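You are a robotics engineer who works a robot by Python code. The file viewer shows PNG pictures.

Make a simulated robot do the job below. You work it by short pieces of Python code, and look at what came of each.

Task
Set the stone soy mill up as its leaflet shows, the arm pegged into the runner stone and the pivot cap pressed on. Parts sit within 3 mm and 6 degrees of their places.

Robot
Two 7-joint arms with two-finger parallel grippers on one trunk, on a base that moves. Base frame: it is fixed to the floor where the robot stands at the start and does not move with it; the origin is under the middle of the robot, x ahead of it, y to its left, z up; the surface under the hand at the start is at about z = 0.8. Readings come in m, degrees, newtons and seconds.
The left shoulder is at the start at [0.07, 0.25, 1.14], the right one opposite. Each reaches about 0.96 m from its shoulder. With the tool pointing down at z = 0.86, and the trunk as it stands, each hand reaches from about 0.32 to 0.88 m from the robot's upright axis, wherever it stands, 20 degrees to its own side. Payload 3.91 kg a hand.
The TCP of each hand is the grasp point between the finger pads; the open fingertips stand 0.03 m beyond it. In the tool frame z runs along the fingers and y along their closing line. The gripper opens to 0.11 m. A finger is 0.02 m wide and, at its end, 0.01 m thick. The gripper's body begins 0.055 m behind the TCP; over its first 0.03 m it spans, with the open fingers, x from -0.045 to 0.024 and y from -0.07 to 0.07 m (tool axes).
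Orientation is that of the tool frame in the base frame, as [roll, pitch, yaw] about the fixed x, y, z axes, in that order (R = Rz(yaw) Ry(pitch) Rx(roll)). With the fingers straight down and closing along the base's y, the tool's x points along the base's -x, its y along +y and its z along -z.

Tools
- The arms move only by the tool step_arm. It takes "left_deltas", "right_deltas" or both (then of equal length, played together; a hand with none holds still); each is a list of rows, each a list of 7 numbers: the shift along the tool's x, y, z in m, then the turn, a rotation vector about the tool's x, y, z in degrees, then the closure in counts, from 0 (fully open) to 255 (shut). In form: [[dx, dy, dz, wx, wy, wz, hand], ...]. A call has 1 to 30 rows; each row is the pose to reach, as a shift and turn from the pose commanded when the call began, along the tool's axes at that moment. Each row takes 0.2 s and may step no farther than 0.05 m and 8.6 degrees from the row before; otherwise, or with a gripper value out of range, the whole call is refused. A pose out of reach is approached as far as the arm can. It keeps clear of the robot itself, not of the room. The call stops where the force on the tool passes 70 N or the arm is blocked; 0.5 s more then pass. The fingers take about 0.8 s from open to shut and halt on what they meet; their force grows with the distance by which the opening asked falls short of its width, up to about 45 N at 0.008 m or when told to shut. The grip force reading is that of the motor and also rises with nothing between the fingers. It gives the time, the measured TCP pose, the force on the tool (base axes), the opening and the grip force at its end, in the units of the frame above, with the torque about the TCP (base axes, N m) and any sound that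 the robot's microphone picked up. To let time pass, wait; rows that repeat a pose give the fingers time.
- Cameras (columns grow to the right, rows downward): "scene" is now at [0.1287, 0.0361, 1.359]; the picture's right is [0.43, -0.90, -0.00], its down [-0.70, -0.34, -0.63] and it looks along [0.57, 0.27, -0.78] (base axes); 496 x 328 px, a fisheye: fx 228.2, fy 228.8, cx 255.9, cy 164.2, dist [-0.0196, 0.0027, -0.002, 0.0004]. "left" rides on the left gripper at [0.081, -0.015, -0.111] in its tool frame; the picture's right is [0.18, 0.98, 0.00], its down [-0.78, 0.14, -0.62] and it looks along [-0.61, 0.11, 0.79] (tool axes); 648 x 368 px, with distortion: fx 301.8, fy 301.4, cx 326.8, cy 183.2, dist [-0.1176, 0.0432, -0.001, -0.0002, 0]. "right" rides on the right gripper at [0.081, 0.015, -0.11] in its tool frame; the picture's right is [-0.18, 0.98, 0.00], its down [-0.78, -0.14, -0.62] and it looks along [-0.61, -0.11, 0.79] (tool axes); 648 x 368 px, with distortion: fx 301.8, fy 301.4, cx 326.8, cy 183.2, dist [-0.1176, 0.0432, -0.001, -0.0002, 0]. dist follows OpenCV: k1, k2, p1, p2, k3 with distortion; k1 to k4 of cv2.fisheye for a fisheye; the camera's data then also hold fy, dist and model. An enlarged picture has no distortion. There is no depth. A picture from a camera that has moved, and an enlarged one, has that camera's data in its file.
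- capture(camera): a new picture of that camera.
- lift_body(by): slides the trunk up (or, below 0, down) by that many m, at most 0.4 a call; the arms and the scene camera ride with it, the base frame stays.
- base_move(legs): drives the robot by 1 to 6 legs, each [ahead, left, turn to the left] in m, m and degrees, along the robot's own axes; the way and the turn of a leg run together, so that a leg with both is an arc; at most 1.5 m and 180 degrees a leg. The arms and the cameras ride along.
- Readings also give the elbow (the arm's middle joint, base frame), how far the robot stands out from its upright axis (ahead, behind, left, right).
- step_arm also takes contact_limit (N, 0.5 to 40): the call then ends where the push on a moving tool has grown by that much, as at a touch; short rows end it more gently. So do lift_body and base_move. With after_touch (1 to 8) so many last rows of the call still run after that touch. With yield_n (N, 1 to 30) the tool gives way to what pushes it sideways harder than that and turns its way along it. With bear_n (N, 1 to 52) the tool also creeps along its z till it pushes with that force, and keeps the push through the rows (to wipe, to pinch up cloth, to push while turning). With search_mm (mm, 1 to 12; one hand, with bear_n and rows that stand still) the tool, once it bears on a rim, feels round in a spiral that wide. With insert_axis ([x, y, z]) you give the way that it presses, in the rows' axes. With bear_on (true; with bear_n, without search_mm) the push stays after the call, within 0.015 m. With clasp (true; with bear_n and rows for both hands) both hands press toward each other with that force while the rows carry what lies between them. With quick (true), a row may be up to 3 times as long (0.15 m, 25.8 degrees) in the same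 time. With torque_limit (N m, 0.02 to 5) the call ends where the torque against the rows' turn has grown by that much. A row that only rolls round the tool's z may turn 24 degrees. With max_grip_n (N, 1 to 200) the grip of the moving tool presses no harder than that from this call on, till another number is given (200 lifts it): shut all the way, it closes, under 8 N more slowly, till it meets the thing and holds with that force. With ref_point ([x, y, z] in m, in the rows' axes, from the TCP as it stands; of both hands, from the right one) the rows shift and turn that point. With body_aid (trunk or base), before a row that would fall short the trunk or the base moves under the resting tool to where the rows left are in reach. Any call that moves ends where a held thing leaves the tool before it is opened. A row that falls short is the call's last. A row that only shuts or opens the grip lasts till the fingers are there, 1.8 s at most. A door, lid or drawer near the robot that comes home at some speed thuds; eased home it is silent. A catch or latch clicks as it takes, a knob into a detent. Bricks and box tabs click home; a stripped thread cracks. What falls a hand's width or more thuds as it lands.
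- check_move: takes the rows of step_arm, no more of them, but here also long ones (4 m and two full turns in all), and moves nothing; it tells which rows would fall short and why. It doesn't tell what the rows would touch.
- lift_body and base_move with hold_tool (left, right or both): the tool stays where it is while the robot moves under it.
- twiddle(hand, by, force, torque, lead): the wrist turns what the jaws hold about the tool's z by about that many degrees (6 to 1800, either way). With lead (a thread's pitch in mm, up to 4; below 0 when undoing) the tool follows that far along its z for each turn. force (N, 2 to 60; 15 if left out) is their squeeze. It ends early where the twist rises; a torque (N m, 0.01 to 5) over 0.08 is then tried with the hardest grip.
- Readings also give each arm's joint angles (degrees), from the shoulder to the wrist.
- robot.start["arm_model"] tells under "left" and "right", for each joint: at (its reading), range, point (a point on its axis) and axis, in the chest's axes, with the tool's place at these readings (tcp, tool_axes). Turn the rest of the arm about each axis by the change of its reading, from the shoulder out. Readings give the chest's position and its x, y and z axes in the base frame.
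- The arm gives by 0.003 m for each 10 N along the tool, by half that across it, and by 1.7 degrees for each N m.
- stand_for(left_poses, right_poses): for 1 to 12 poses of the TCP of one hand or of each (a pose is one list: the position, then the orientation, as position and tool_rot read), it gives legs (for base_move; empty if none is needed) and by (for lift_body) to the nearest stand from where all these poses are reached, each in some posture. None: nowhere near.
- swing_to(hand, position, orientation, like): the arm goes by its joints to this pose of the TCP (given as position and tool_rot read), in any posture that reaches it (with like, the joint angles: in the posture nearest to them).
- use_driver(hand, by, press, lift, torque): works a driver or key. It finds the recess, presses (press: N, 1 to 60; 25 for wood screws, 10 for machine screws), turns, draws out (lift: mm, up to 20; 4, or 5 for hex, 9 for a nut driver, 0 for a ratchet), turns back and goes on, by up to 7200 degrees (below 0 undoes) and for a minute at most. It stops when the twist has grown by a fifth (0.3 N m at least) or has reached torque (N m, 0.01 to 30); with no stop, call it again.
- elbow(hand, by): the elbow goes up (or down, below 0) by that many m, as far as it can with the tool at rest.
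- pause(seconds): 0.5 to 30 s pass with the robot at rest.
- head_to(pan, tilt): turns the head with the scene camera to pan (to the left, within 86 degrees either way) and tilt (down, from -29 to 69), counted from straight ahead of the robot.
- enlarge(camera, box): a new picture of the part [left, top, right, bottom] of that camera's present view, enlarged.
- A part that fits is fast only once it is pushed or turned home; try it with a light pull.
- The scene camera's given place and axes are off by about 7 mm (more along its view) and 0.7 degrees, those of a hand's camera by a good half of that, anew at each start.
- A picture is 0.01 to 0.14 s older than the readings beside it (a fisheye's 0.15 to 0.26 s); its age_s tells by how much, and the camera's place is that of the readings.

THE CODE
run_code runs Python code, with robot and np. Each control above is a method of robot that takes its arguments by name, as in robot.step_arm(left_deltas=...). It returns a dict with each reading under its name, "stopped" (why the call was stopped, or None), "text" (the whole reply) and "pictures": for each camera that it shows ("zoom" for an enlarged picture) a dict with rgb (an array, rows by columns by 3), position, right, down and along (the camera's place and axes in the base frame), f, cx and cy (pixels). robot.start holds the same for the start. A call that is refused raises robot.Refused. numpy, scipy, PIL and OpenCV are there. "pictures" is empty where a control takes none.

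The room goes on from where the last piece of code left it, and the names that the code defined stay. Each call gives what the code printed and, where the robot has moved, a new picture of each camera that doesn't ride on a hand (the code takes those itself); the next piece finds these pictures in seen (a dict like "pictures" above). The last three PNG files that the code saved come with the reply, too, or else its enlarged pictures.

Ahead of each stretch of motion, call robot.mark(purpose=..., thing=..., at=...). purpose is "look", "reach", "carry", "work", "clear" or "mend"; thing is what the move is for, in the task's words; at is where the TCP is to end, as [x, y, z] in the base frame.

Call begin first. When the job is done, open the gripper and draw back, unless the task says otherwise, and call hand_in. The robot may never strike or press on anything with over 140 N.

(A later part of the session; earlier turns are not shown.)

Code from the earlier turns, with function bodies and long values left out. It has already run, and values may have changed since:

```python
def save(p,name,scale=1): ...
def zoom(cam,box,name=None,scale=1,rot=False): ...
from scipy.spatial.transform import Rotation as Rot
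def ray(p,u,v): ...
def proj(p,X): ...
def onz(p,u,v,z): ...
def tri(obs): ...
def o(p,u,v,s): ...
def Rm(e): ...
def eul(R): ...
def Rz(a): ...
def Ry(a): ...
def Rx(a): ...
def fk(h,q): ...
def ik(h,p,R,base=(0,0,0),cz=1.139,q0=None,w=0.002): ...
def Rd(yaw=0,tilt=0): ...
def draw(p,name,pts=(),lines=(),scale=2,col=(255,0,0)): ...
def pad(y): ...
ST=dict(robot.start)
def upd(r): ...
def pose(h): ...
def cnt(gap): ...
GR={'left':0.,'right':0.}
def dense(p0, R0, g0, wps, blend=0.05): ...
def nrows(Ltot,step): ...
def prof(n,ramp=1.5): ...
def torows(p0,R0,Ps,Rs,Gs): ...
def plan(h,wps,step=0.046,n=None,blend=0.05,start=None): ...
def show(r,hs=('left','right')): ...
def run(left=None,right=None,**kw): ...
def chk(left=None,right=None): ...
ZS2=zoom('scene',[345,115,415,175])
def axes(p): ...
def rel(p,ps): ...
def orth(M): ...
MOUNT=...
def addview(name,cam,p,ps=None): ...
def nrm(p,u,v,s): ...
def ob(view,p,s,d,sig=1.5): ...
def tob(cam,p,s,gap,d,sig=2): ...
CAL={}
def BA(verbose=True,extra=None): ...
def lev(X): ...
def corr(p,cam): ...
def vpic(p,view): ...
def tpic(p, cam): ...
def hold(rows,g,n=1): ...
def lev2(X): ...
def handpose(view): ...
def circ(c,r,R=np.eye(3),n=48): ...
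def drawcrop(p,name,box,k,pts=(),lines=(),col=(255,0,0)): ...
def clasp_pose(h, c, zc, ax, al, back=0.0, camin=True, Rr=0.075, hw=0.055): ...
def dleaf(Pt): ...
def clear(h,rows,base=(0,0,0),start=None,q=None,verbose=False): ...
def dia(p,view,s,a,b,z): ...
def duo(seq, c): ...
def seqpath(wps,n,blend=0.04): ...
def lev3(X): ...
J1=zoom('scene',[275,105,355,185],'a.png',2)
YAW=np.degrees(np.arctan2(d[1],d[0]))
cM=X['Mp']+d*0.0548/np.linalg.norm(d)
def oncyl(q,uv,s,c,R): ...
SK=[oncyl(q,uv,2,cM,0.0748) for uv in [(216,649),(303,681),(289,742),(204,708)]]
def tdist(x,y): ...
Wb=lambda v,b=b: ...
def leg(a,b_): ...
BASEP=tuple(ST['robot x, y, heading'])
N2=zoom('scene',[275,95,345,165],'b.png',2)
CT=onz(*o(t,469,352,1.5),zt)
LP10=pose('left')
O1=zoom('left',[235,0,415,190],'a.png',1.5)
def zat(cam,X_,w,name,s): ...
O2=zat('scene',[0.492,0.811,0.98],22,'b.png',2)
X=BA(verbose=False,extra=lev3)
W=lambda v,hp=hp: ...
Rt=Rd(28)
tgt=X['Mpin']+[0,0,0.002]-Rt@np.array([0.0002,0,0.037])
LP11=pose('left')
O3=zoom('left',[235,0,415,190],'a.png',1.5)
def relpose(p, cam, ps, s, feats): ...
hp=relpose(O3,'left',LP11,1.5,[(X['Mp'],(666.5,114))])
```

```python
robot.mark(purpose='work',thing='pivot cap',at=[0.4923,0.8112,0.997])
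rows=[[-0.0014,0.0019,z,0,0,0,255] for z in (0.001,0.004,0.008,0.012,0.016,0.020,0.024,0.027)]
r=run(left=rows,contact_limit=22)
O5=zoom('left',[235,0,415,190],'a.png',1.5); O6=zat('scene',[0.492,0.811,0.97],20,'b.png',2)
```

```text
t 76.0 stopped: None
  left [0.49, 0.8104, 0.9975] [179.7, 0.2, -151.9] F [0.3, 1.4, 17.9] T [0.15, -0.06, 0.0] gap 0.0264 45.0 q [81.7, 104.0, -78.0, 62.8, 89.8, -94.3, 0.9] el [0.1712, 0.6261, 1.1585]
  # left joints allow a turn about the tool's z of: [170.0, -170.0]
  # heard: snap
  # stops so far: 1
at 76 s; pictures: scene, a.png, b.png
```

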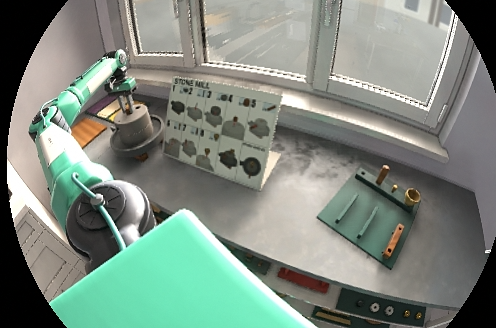

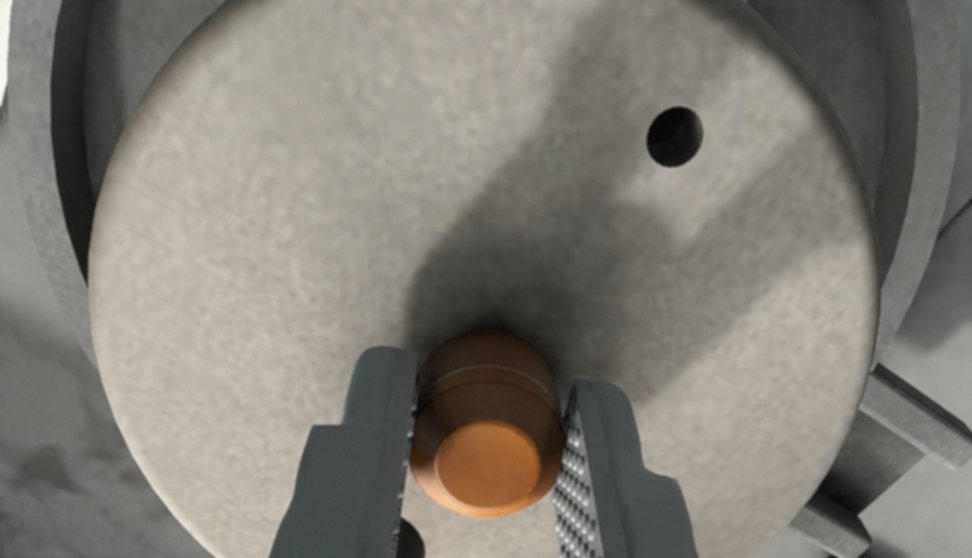

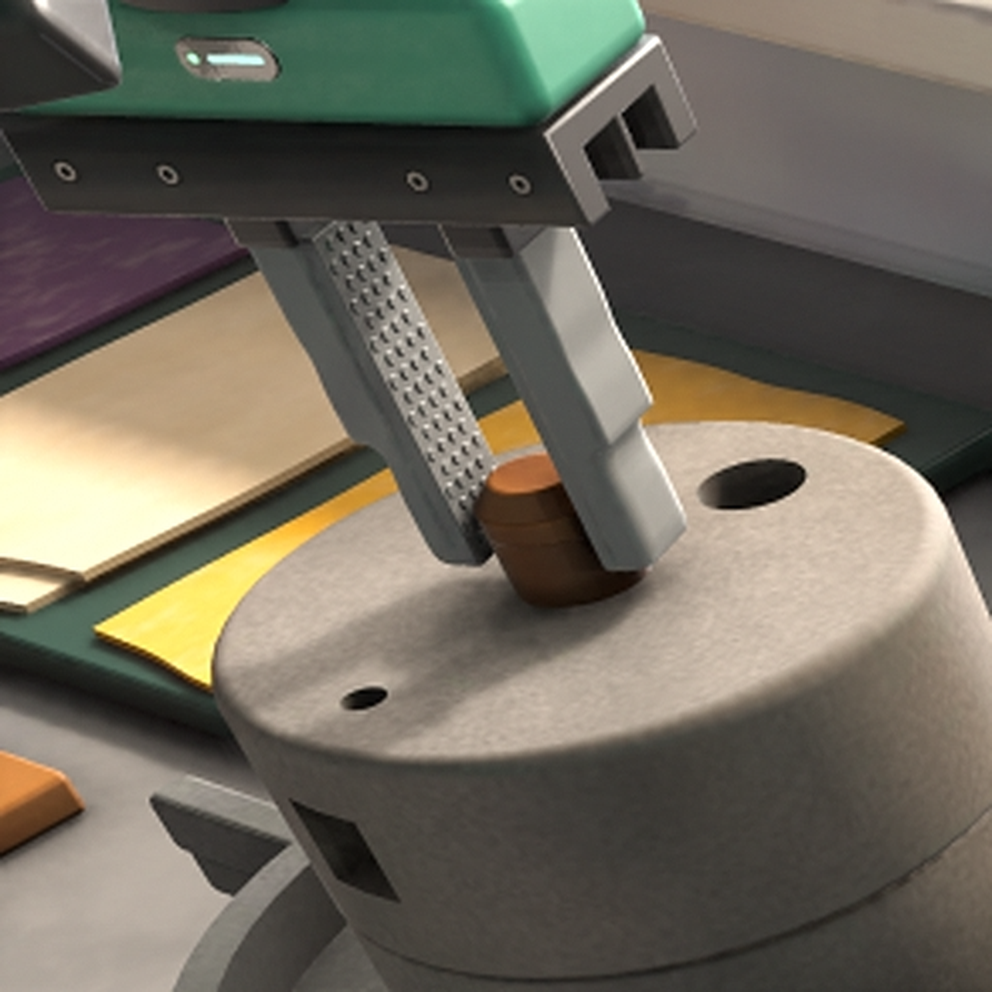

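```python
ua=X['armsmall']-X['armbig']; ua[2]=0; ua/=np.linalg.norm(ua); AY=np.degrees(np.arctan2(ua[1],ua[0])); print(AY)
TILT=30; Ra=Rd(AY,TILT)
pg=X['armbig']+ua*0.022; pg[2]=0.8455
um=np.array([np.cos(np.radians(YAW)),np.sin(np.radians(YAW)),0]); tipoff=(X['armsmall']-pg)@ua+0.019; print('tip ahead',tipoff)
pin_=cM-um*(0.0748+0.015+tipoff); pin_[2]=0.934+0.019
q_=np.array(ST['left_joint angles'])
print(ik('left',pg,Ra,BASEP),ik('left',pin_,Rd(YAW,TILT),BASEP,q0=q_),ik('left',pin_+um*0.055,Rd(YAW,TILT),BASEP,q0=q_))
p0,R0_=pose('left'); g_=GR['left']; GR['left']=cnt(0.045)
wl=[(p0+[0,0,0.045],R0_),([0.48,0.6,1.045],Rd(18,5)),([0.48,0.25,1.01],Rd(0,18)),(pg+[-0.012,0.02,0.085],Ra),(pg+[-0.006,0.0015,0.035],Ra)]
rows=plan('left',wl); GR['left']=g_; print(len(rows),clear('left',rows,BASEP)); chk(left=rows)
print(robot.stand_for(left_poses=[list(pin_)+list(eul(Rd(YAW,TILT)))])['text'])
```

```text
-13.3965602661881
tip ahead 0.08534154282448121
(array([ 68.,  13., -87., 105.,  39., -94.,  90.]), 0.0, 0.0, array([0.5258, 0.1962, 0.9964])) (array([106., 140., -90.,  90.,  94., -74., -33.]), 0.0, 0.0, array([-0.057 ,  0.5506,  1.0593])) (array([104., 134., -93.,  87.,  94., -71., -30.]), 0.0, 0.0, array([-0.0197,  0.5744,  1.074 ]))
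26 (array([0.083, 0.081]), array([ 78.,  13., -93., 108.,  48., -92.,  96.]))
left hand would fall short: row 15, 16 (row 15: joint 4 at its end (1 is at the shoulder); short by 0.022 m and 1.0 degrees; another posture of the arm reaches the last pose; with body_aid the robot looks for a place from which the rows are in reach)
legs: []
by: 0.0
at 76 s; pictures: scene
```

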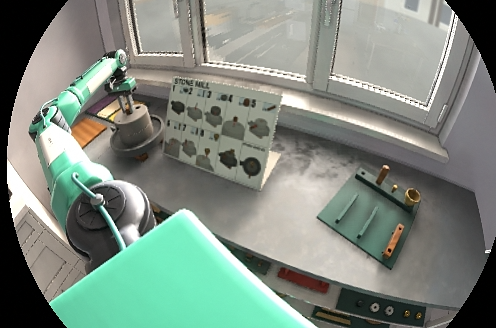

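```python
pg=X['armbig']+ua*0.028; pg[2]=0.8455
def wl_(p0,R0_): return [(p0+[0,0,0.045],R0_),([0.50,0.6,1.045],Rd(18,0)),([0.545,0.25,1.02],Rd(0,10)),(pg+[-0.008,0.03,0.09],Ra),(pg+[-0.003,0.0007,0.04],Ra)]
g_=GR['left']; GR['left']=cnt(0.045); rows=plan('left',wl_(*pose('left'))); GR['left']=g_
print(len(rows),clear('left',rows,BASEP)); t_=robot.check_move(left_deltas=rows)['text']; print(t_)
if t_.startswith('every'):
    robot.mark(purpose='clear',thing='pivot cap',at=[0.49,0.81,1.04])
    r=run(left=[[0,0,-0.003,0,0,0,round(cnt(0.045))]])
    robot.mark(purpose='reach',thing='arm',at=list(map(float,pg)))
    r=run(left=plan('left',wl_(*pose('left'))))
    LP12=pose('left'); Q1=zoom('left',[220,40,430,235],'a.png',1.5); Q2=zat('scene',[0.48,0.811,0.95],22,'b.png',2)
```

```text
26 (array([0.0721, 0.0808]), array([ 78.,  13., -92., 106.,  48., -91.,  94.]))
every row is in reach
t 76.7 stopped: None
  left [0.4925, 0.8122, 0.9919] [-179.9, -0.3, -151.8] F [0.9, 0.0, -0.5] T [-0.01, -0.01, 0.0] gap 0.0444 0.1 q [81.7, 103.8, -78.5, 62.2, 90.4, -94.2, 0.6] el [0.1733, 0.6248, 1.1551]
  # left joints allow a turn about the tool's z of: [170.0, -170.0]
  # stops so far: 1
t 83.0 stopped: None
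  left [0.5357, -0.1883, 0.8816] [180.0, 29.9, 166.4] F [0.2, 0.5, 0.6] T [0.01, 0.02, 0.0] gap 0.0444 0.1 q [78.1, 11.6, -92.5, 106.6, 47.5, -91.6, 95.5] el [0.5453, 0.1901, 1.0604]
  # left joints allow a turn about the tool's z of: [290.0, -130.0]
  # stops so far: 1
at 83 s; pictures: scene, a.png, b.png
```

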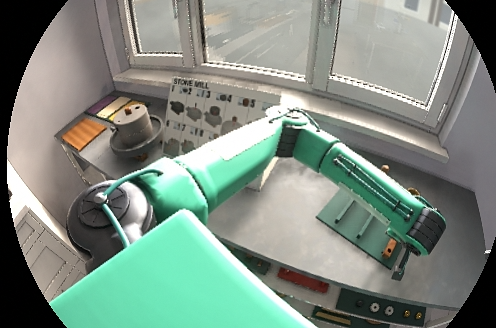

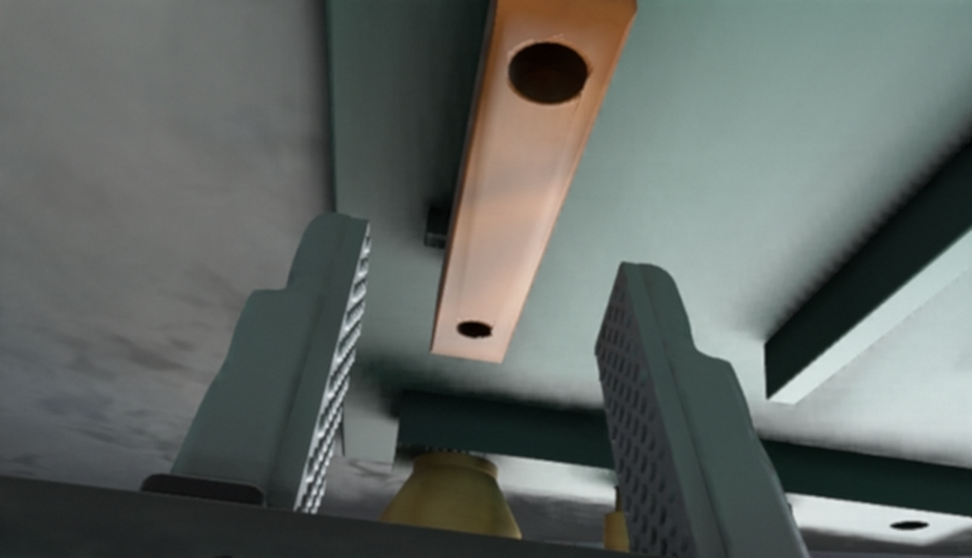

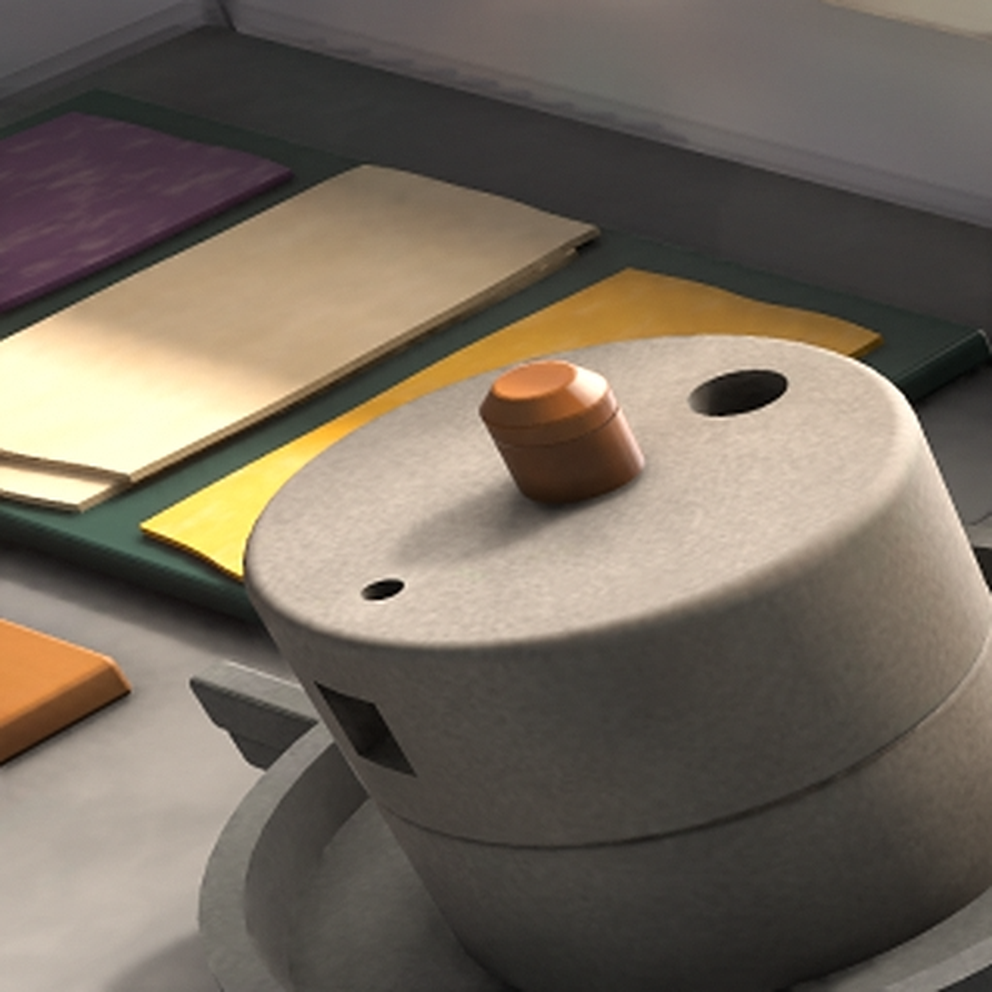

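```python
addview('L12','left',Q1,LP12); ob('L12',Q1,1.5,dict(armbig=(548,74),armsmall=(474.5,329.5),pinhole=(909,525)),2)
X=BA(verbose=False,extra=lev3); hp=handpose('L12'); print(hp[0],eul(hp[1]),X['armbig'],X['armsmall'],CAL['C']['left'][0])
ua=X['armsmall']-X['armbig']; ua[2]=0; ua/=np.linalg.norm(ua); AY=np.degrees(np.arctan2(ua[1],ua[0])); Ra=Rd(AY,TILT); print(AY)
pg=X['armbig']+ua*0.027; pg[2]=0.8465
r=run(left=hold(plan('left',[(pg,Ra)],n=3,start=hp),255)); print(pg)
LP13=pose('left'); Q3=zoom('left',[220,60,430,235],'a.png',1.5); Q4=zat('scene',[0.55,-0.19,0.84],28,'b.png',2)
```

```text
[ 0.5348 -0.1892  0.8817] [179.9953  29.9222 166.3687] [ 0.5169 -0.1822  0.8361] [ 0.6028 -0.2027  0.8362] [0.0008 0.0016 0.0051]
-13.431998256610909
t 84.9 stopped: None
  left [0.5454, -0.1881, 0.8468] [179.6, 29.8, 166.2] F [0.4, -0.9, 0.1] T [-0.02, 0.0, -0.03] gap 0.0189 45.0 q [75.5, 11.8, -94.4, 104.0, 44.4, -88.9, 94.6] el [0.5386, 0.1933, 1.0419]
  # left joints allow a turn about the tool's z of: [300.0, -130.0]
  # stops so far: 1
[ 0.5431 -0.1884  0.8465]
at 85 s; pictures: scene, a.png, b.png
```

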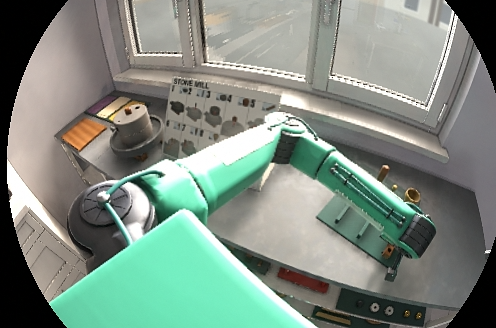

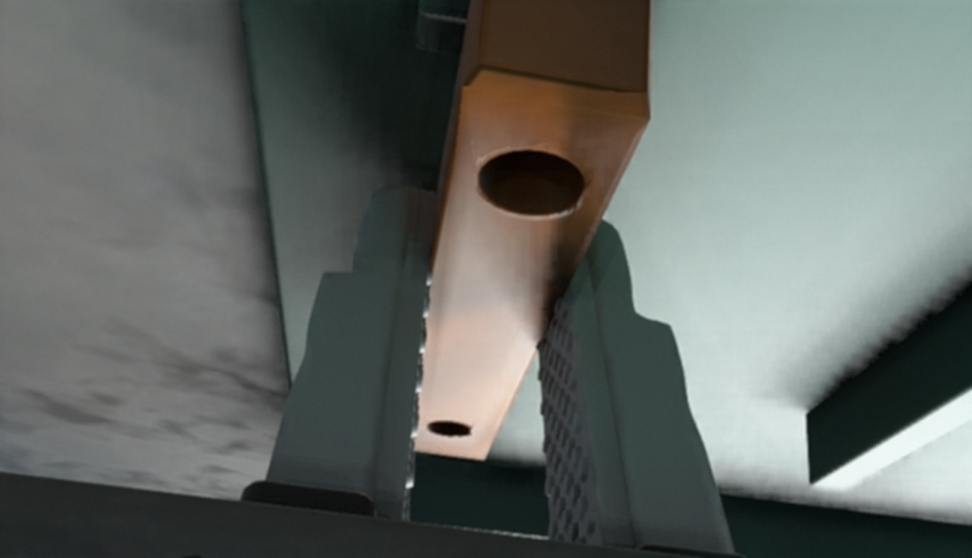

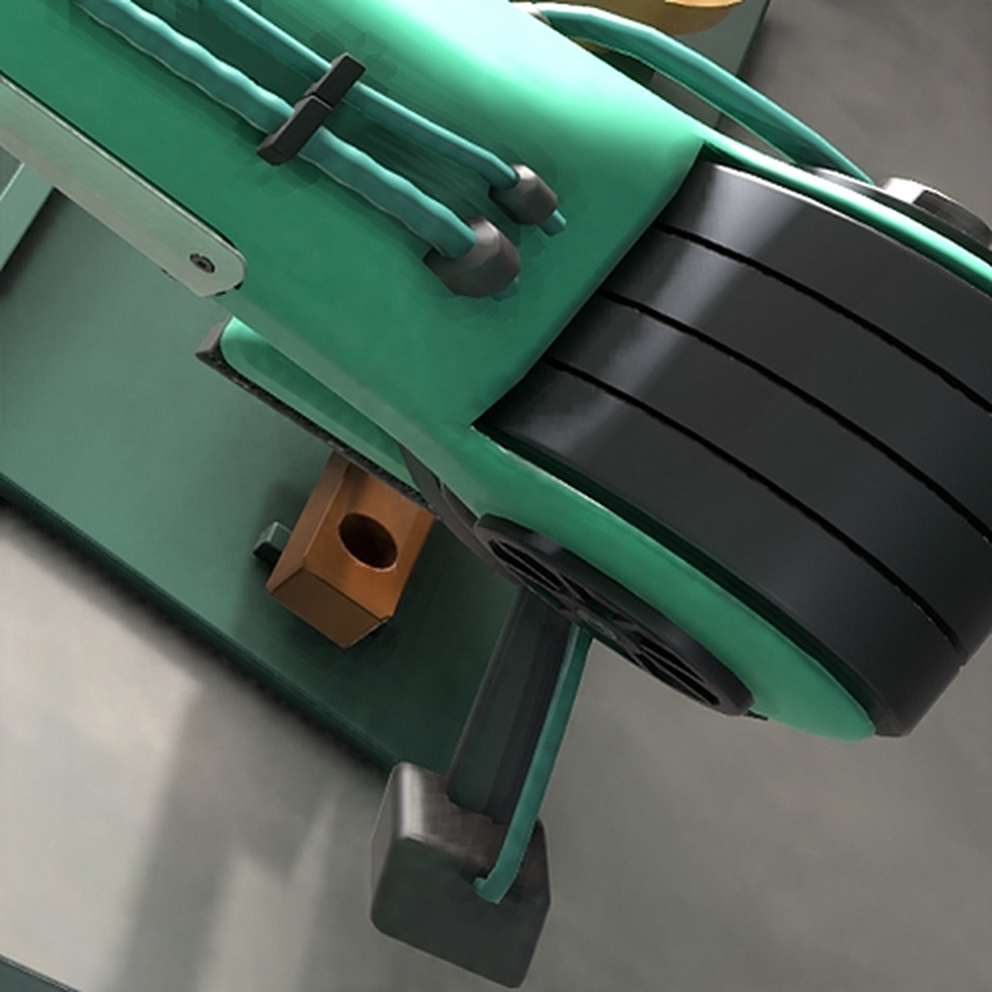

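```python
hp=relpose(Q3,'left',LP13,1.5,[(X['armbig'],(531,183)),(X['armsmall'],(449,428.5))]); print(hp[0],hp[2])
t=tpic(Q3,'left'); R=hp[1]; dl=np.linalg.norm(X['armsmall']-X['armbig'])
def f(z):
    pts=[]
    for uv in((531,183),(449,428.5)):
        o_,d=ray(*o(t,*uv,1.5)); o_=R@o_; d=R@d; pts.append(o_+d*(z-o_[2])/d[2])
    return pts
for z in(-0.0095,-0.0105,-0.0115):
    a,b_=f(z); print(z,R.T@a,R.T@b_,np.linalg.norm(a-b_),dl)
a,b_=f(-0.0105); AB,AS=R.T@a,R.T@b_
AU=(AS-AB)/np.linalg.norm(AS-AB); AW=R.T@np.array([0,0,1.]); AW-=AU*(AU@AW); AW/=np.linalg.norm(AW)
AF=np.stack([AU,np.cross(AW,AU),AW],1); print(AF)
ATIP=AS+AU*0.019-AW*0.0098; print('tip centre in tool',ATIP)
SC=np.mean(SK,0); SC[2]-=0.0003; print('socket',SC)
d=X['Mf']-X['Mp']; YAW=np.degrees(np.arctan2(d[1],d[0])); um=np.array([np.cos(np.radians(YAW)),np.sin(np.radians(YAW)),0])
Rin=Rz(YAW)@Rd(0,TILT); print(eul(Rin),eul(Rz(YAW)@AF.T))
ppre=SC-um*0.02-Rin@ATIP; print(ppre)
p0,R0_=pose('left')
rows=plan('left',[(p0+[0,0,0.07],R0_),([0.565,0.02,1.0],Rd(5,20)),([0.53,0.3,1.03],Rd(22,12)),([0.38,0.6,0.99],Rd(12,24)),(ppre+[-0.003,-0.05,0.003],Rin),(ppre,Rin)],blend=0.06)
print(len(rows),clear('left',rows,BASEP)); chk(left=rows)
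tips=np.array([p0+R0_@np.array(r_[:3])+R0_@Rot.from_rotvec(np.radians(r_[3:6])).as_matrix()@ATIP for r_ in rows])
print(dleaf(tips).min(),np.linalg.norm((tips-cM)[:,:2],axis=1).min(),tips[:,2].round(3))
```

```text
[ 0.5436 -0.1887  0.8472] [[ 0.5433 -0.1887  0.8472]
 [ 0.5438 -0.1886  0.8472]]
-0.0095 [ 0.0304 -0.0002 -0.0065] [-0.0442 -0.0002  0.0364] 0.08609416865411015 0.08839085785032966
-0.0105 [ 0.0297 -0.     -0.005 ] [-0.0461  0.      0.0386] 0.08742458929425809 0.08839085785032966
-0.0115 [ 0.029   0.0002 -0.0034] [-0.048   0.0002  0.0408] 0.08875500993440599 0.08839085785032966
[[-0.8671  0.0038 -0.4982]
 [ 0.0006  1.      0.0066]
 [ 0.4982  0.0055 -0.867 ]]
tip centre in tool [-0.0577 -0.      0.0566]
socket [0.4179 0.8038 0.9336]
[ 180.       30.     -175.0106] [ 179.5607   29.8807 -175.2614]
[0.32   0.7952 0.9538]
27 (array([0.0825, 0.08  ]), array([101., 140., -91.,  90.,  98., -70., -33.]))
every row is in reach
0.039118303376119073 0.09407750375560932 [0.842 0.881 0.906 0.92  0.933 0.947 0.959 0.967 0.972 0.975 0.978 0.981 0.984 0.984 0.983 0.979 0.976 0.973 0.97  0.966 0.963 0.957 0.951 0.944
 0.938 0.934 0.934]
at 85 s; pictures: scene
```

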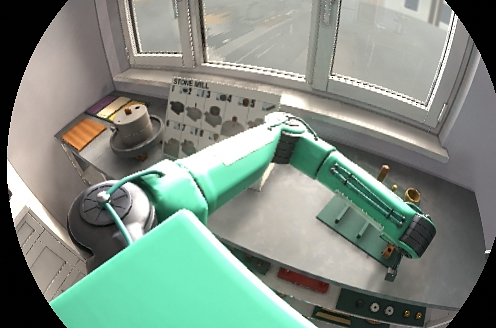

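```python
a,b_=f(-0.0112); AB,AS=R.T@a,R.T@b_; ATIP=AS+AU*0.019-AW*0.0098; print(ATIP)
Rin=Rz(YAW)@AF.T; ppre=SC-um*0.02-Rin@ATIP
rows=plan('left',[(p0+[0,0,0.07],R0_),([0.56,0.02,1.005],Rd(5,20)),([0.52,0.3,1.04],Rd(24,10)),([0.375,0.6,0.995],Rd(12,24)),(ppre+[-0.003,-0.05,0.003],Rin),(ppre,Rin)],blend=0.06)
t_=robot.check_move(left_deltas=rows)['text']; print(t_)
if t_.startswith('every'):
    robot.mark(purpose='carry',thing='arm',at=list(map(float,ppre+um*0.059)))
    r=run(left=rows); print(ppre,eul(Rin))
    LP14=pose('left'); T1=zoom('left',[240,110,400,235],'a.png',1.5); T2=zat('scene',[0.41,0.804,0.94],18,'b.png',2)
```

```text
[-0.059   0.0001  0.0581]
every row is in reach
t 91.5 stopped: None
  left [0.3153, 0.7951, 0.9493] [179.6, 30.1, -175.1] F [0.4, 0.2, -0.8] T [0.01, -0.03, 0.02] gap 0.0189 44.6 q [100.8, 140.9, -92.5, 91.5, 97.4, -68.8, -33.1] el [-0.0685, 0.5542, 1.0879]
  # left joints allow a turn about the tool's z of: [140.0, -210.0]
  # stops so far: 1
[0.3182 0.7948 0.9546] [ 179.5607   29.8807 -175.2614]
at 92 s; pictures: scene, a.png, b.png
```

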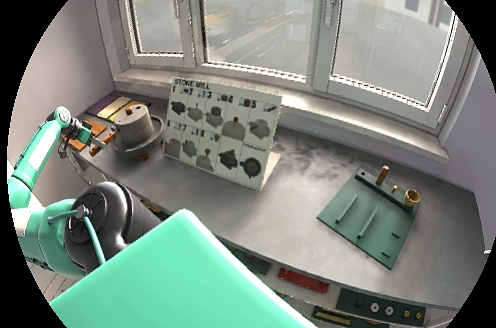

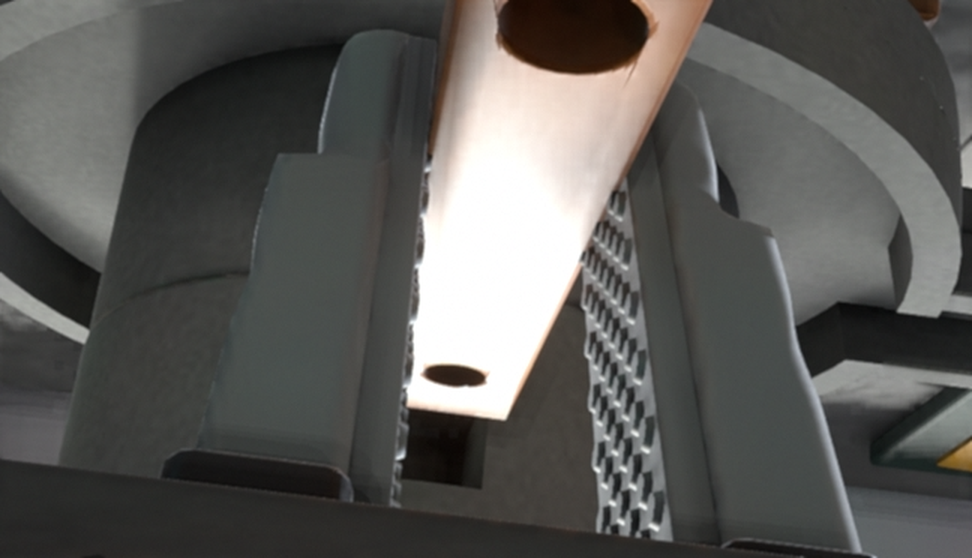

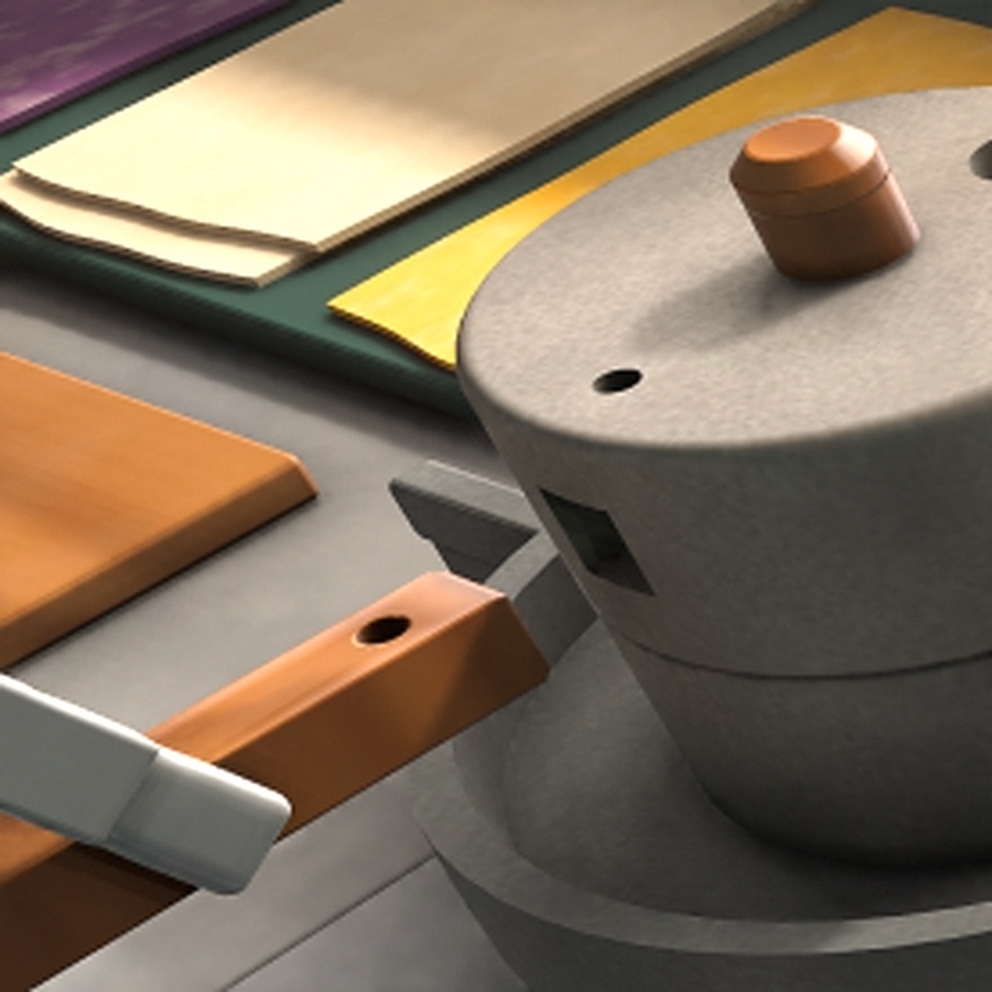

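```python
addview('L14','left',T1,LP14); addview('S14','scene',T2)
ob('S7',J1,2,dict(kTL=(216,649),kTR=(303,681),kBR=(289,742)),2)
ob('S14',T2,2,dict(kTL=(540,487),kTR=(607,512),kBR=(656,595),Mp=(618,381),as14=(384,630)),2)
ob('L14',T1,1.5,dict(kTL=(482,489),as14=(455,376)),2)
X=BA(verbose=False,extra=lev3); hp=handpose('L14'); print(hp[0],eul(hp[1]))
for k in('kTL','kTR','kBR','as14','Mp'): print(k,X[k])
print('hole by tool',hp[0]+hp[1]@AS, 'in tool',hp[1].T@(X['as14']-hp[0]),AS)
SC=(X['kTL']+X['kBR'])/2; print(SC,'sock w,h',np.linalg.norm(X['kTL']-X['kTR']),X['kTR'][2]-X['kBR'][2])
F=Rz(YAW); print('hole rel socket top mid',F.T@(X['as14']-(X['kTL']+X['kTR'])/2), F.T@(X['Mp']-(X['kTL']+X['kTR'])/2))
Fw=hp[1]@AF; print('bar frame',eul(Fw))
def box(c,Fw,l0,l1,w,h):
    Q=lambda a,b,d:c+Fw@np.array([a,b,d])
    return [np.array([Q(l0,-w,0),Q(l1,-w,0),Q(l1,w,0),Q(l0,w,0)]),np.array([Q(l1,-w,0),Q(l1,-w,-h),Q(l0,-w,-h)])]
drawcrop(vpic(T2,'S14'),'a.png',(0,220,350,496),3,lines=box(X['as14'],Fw,-0.1,0.018,0.0098,0.0196))
```

```text
[0.3154 0.7951 0.9495] [ 179.6946   30.0352 -175.0379]
kTL [0.4172 0.8142 0.9433]
kTR [0.4188 0.7936 0.9438]
kBR [0.4186 0.7933 0.9236]
as14 [0.3749 0.8005 0.9392]
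Mp [0.4371 0.8057 0.96  ]
hole by tool [0.3762 0.8008 0.9385] in tool [-0.0466 -0.      0.0388] [-0.0474  0.0002  0.0402]
[0.4179 0.8038 0.9334] sock w,h 0.020693320554189164 0.020267157645387557
hole rel socket top mid [-0.0433  0.0003 -0.0044] [0.0192 0.0001 0.0164]
bar frame [-0.1166 -0.1541  5.1462]
at 92 s; pictures: a.png
```

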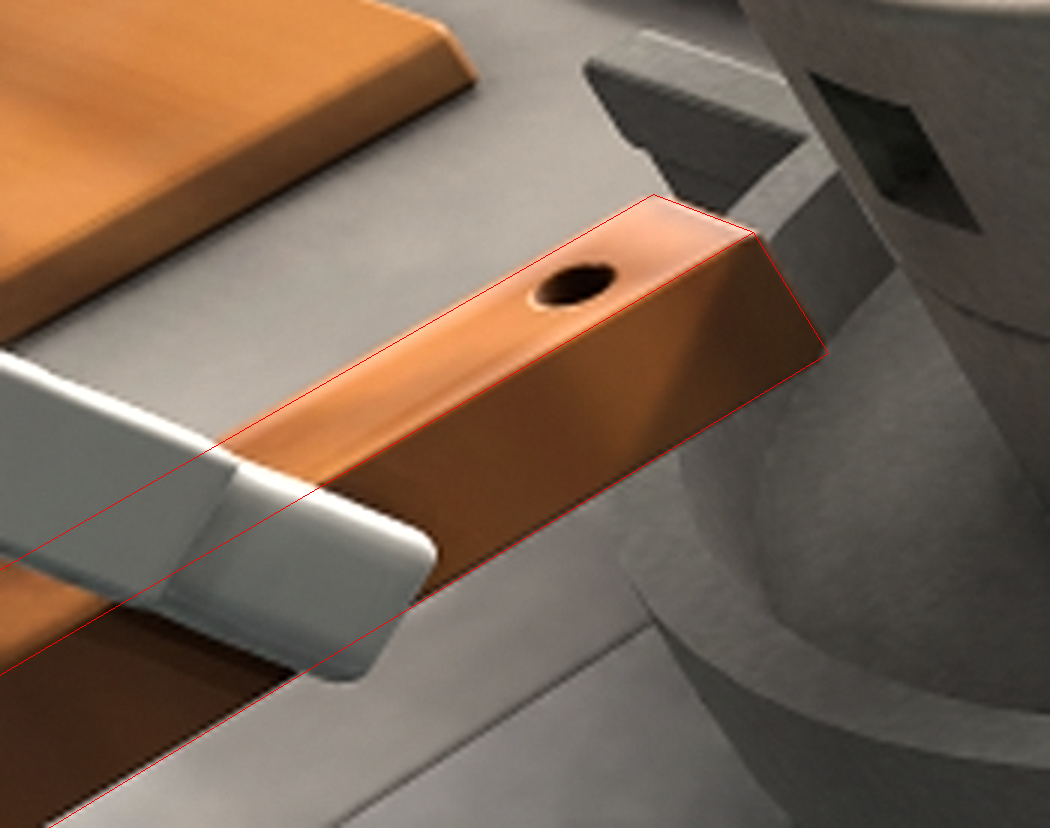

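```python
def rel_rows(ds,R=None,g=255):
    R=pose('left')[1] if R is None else R
    return [list(map(float,R.T@np.array(d)))+[0,0,0,g] for d in ds]
F=Rz(YAW); D=F@np.array([0.019,-0.0003,0.0037])
r=run(left=rel_rows([D*0.4,D*0.85,D],hp[1]))
LP15=pose('left'); T3=zoom('left',[260,150,380,235],'a.png',1.5); T4=zat('scene',[0.41,0.804,0.94],14,'b.png',2)
```

```text
t 92.4 stopped: None
  left [0.3338, 0.797, 0.9544] [179.7, 30.1, -175.0] F [0.9, 0.1, 0.2] T [0.03, 0.02, 0.02] gap 0.0189 45.0 q [101.3, 138.6, -92.2, 90.6, 96.6, -69.2, -31.5] el [-0.0545, 0.5634, 1.0883]
  # left joints allow a turn about the tool's z of: [140.0, -240.0]
  # stops so far: 1
at 92 s; pictures: scene, a.png, b.png
```

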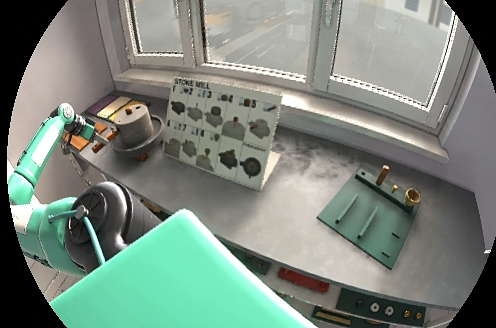

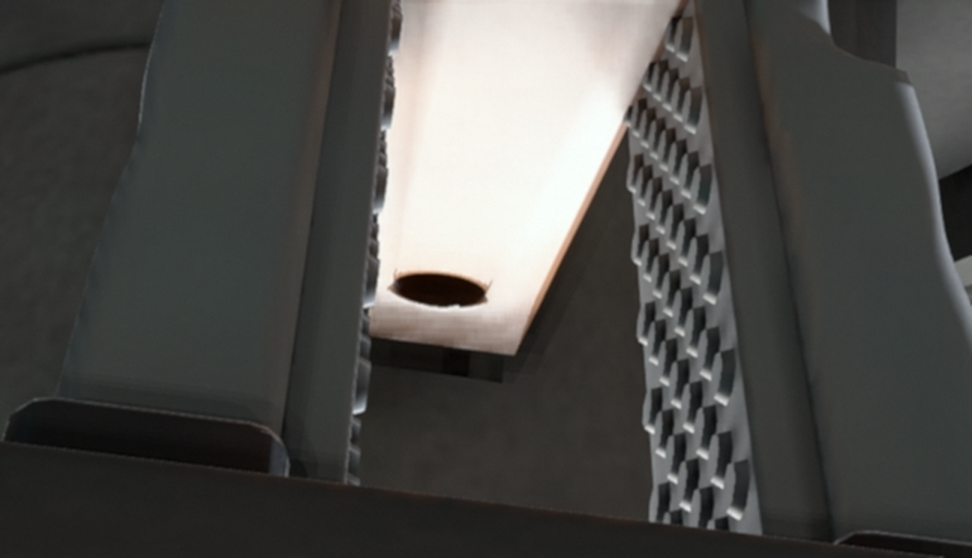

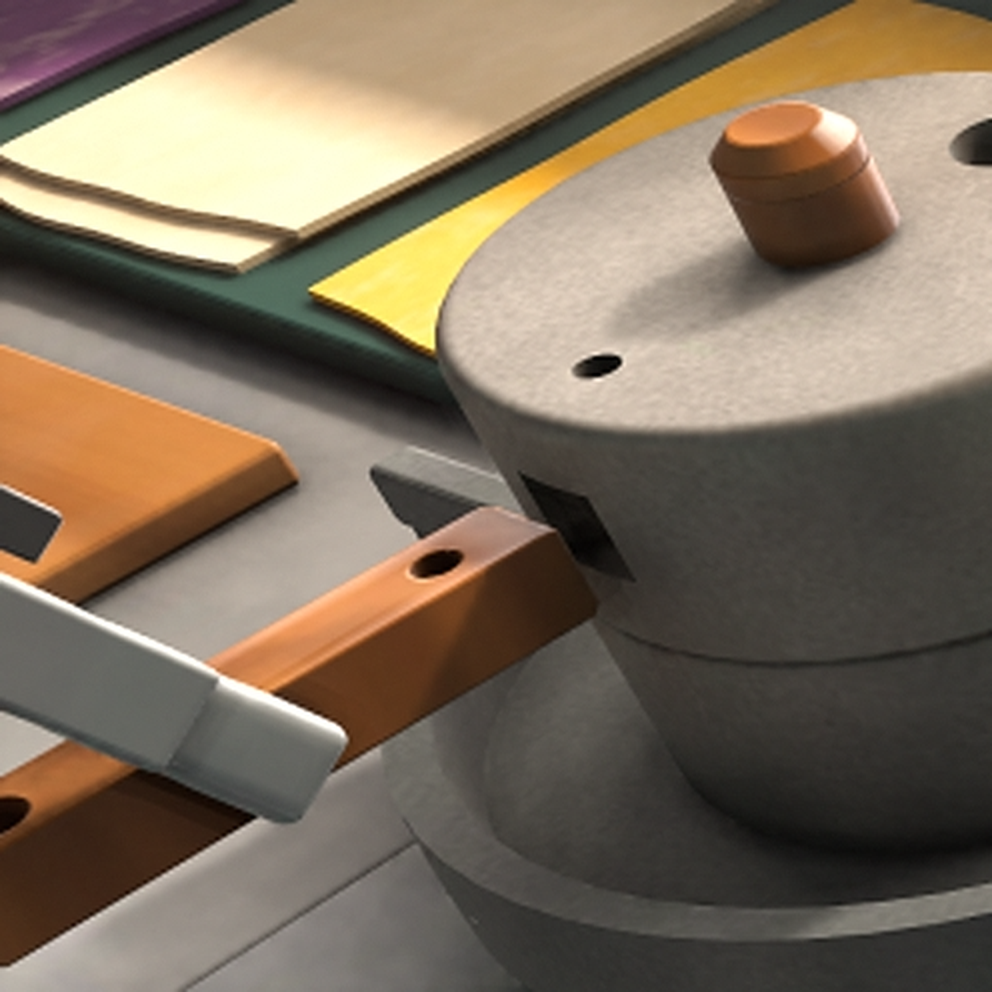

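```python
addview('L15','left',T3,LP15); addview('S15','scene',T4)
ob('S15',T4,2,dict(kTL=(520,472),kTR=(588,497),kBR=(637,581),Mp=(598,366),as15=(436,563)),2)
ob('L15',T3,1.5,dict(kTL=(502,382),as15=(439,289)),2)
X=BA(verbose=False,extra=lev3); hp=handpose('L15'); print(hp[0],eul(hp[1]))
print('hole rel socket top mid',F.T@(X['as15']-(X['kTL']+X['kTR'])/2),'in tool',hp[1].T@(X['as15']-hp[0]))
```

```text
[0.3332 0.7967 0.9536] [ 179.7475   30.0058 -174.9634]
hole rel socket top mid [-0.0264  0.0001 -0.0008] in tool [-0.0457 -0.0003  0.0384]
at 92 s; pictures: none, as the robot has not moved
```

```python
robot.mark(purpose='work',thing='arm',at=list(map(float,hp[0]+um*0.0456)))
ds=[F@np.array([s,0,0.0002]) for s in (0.004,0.008,0.012,0.017,0.022,0.027,0.032,0.037,0.042,0.046,0.0485)]
r=run(left=rel_rows(ds,hp[1]),contact_limit=10)
LP16=pose('left'); T5=zoom('left',[240,110,400,235],'a.png',1.5); T6=zat('scene',[0.41,0.804,0.94],18,'b.png',2)
print(F.T@(LP16[0]-hp[0]))
```

```text
t 94.8 stopped: None
  left [0.3789, 0.8007, 0.9535] [179.7, 29.8, -174.8] F [-7.2, -1.6, -0.2] T [-0.03, 0.12, -0.08] gap 0.0189 44.9 q [101.0, 132.9, -93.3, 87.9, 95.9, -67.8, -28.5] el [-0.0203, 0.5823, 1.0944]
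  # left joints allow a turn about the tool's z of: [140.0, -200.0]
  # stops so far: 1
[ 0.0459  0.     -0.0001]
at 95 s; pictures: scene, a.png, b.png
```

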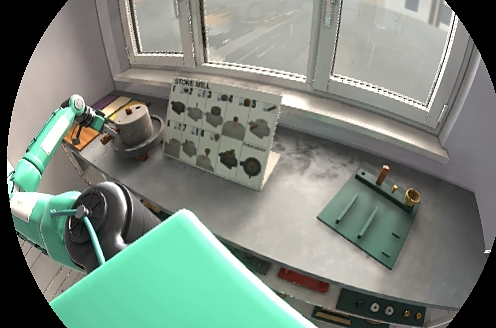

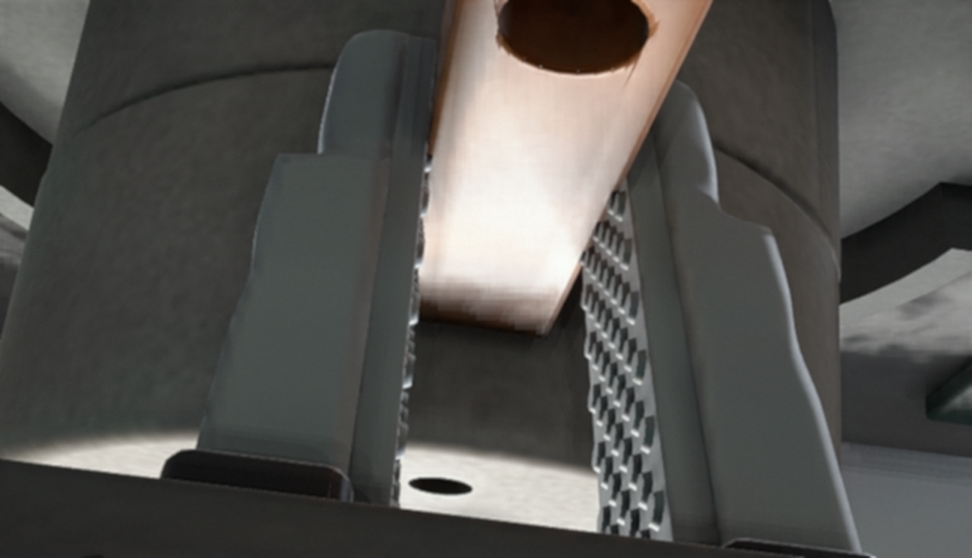

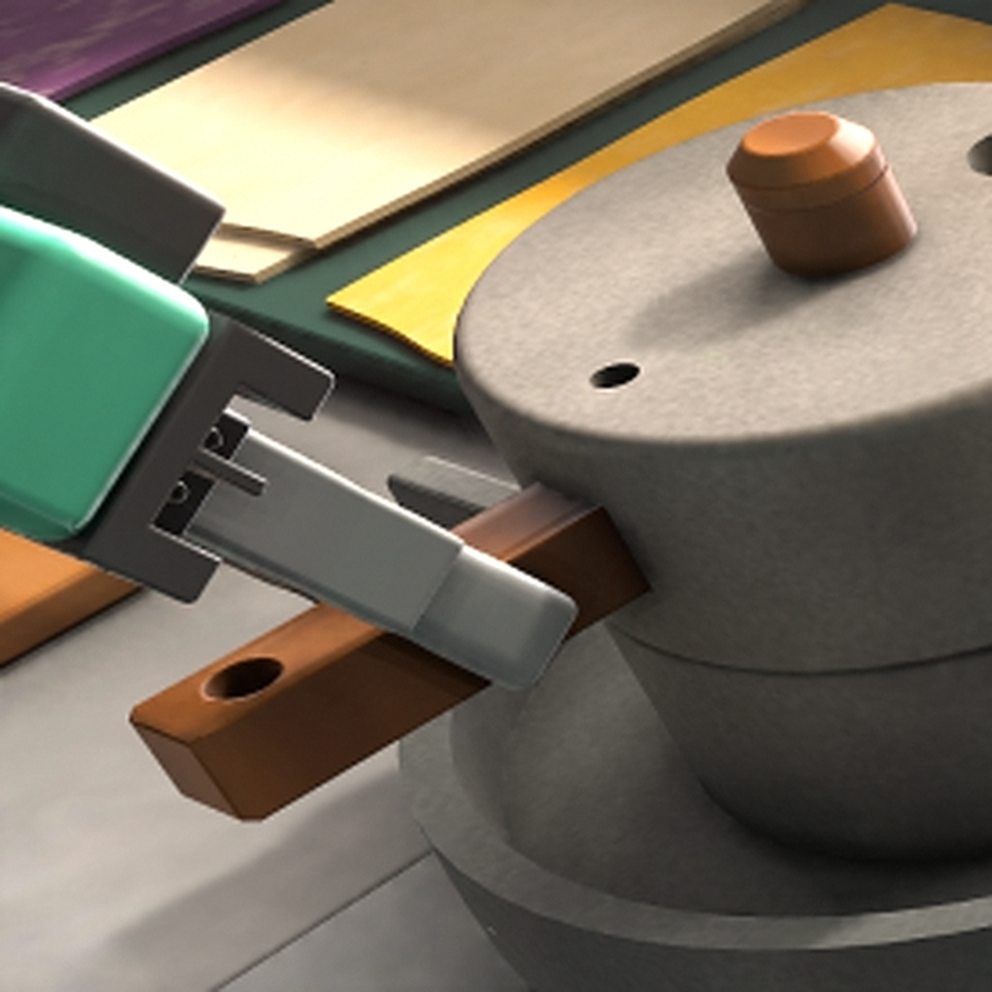

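```python
addview('L16','left',T5,LP16); addview('S16','scene',T6)
ob('S16',T6,2,dict(Mp=(615,375),kTR=(605,507),kBR=(653,589)),2); ob('L16',T5,1.5,dict(Mp=(440,486)),2)
X=BA(verbose=False,extra=lev3); hp=handpose('L16')
q=vpic(T6,'S16'); big=onz(*o(q,243,679,2),0.943); print(big,F.T@(big-X['Mp']),dl)
print('by tool',F.T@(hp[0]+hp[1]@AB-X['Mp']))
print(X['pegtop'],X['handletop'],X['hopper'])
q=vpic(ZS2,'S0'); pt=X['pegtop']
drawcrop(q,'a.png',(205,265,285,345),10,lines=[circ([pt[0],pt[1],z],r_) for z,r_ in((0.857,0.008),(0.840,0.008),(0.8305,0.004))])
q=vpic(N2 if False else ZS2,'S0'); ht=X['handletop']
drawcrop(q,'b.png',(100,165,230,300),7,lines=[circ([ht[0],ht[1],z],r_) for z,r_ in((0.902,0.012),(0.885,0.013),(0.8305,0.011))])
hh=X['hopper']
drawcrop(q,'c.png',(295,280,450,410),6,lines=[circ([hh[0],hh[1],z],r_) for z,r_ in((hh[2],0.028),(0.858,0.028),(0.836,0.017),(0.8305,0.017))])
```

```text
[0.3497 0.7998 0.943 ] [-0.0876  0.0017 -0.0173] 0.08839085785032966
by tool [-0.0864  0.0002 -0.0172]
[ 0.7457 -0.1551  0.8583] [ 0.7599 -0.0973  0.9067] [ 0.7305 -0.2238  0.8693]
at 95 s; pictures: a.png, b.png, c.png
```

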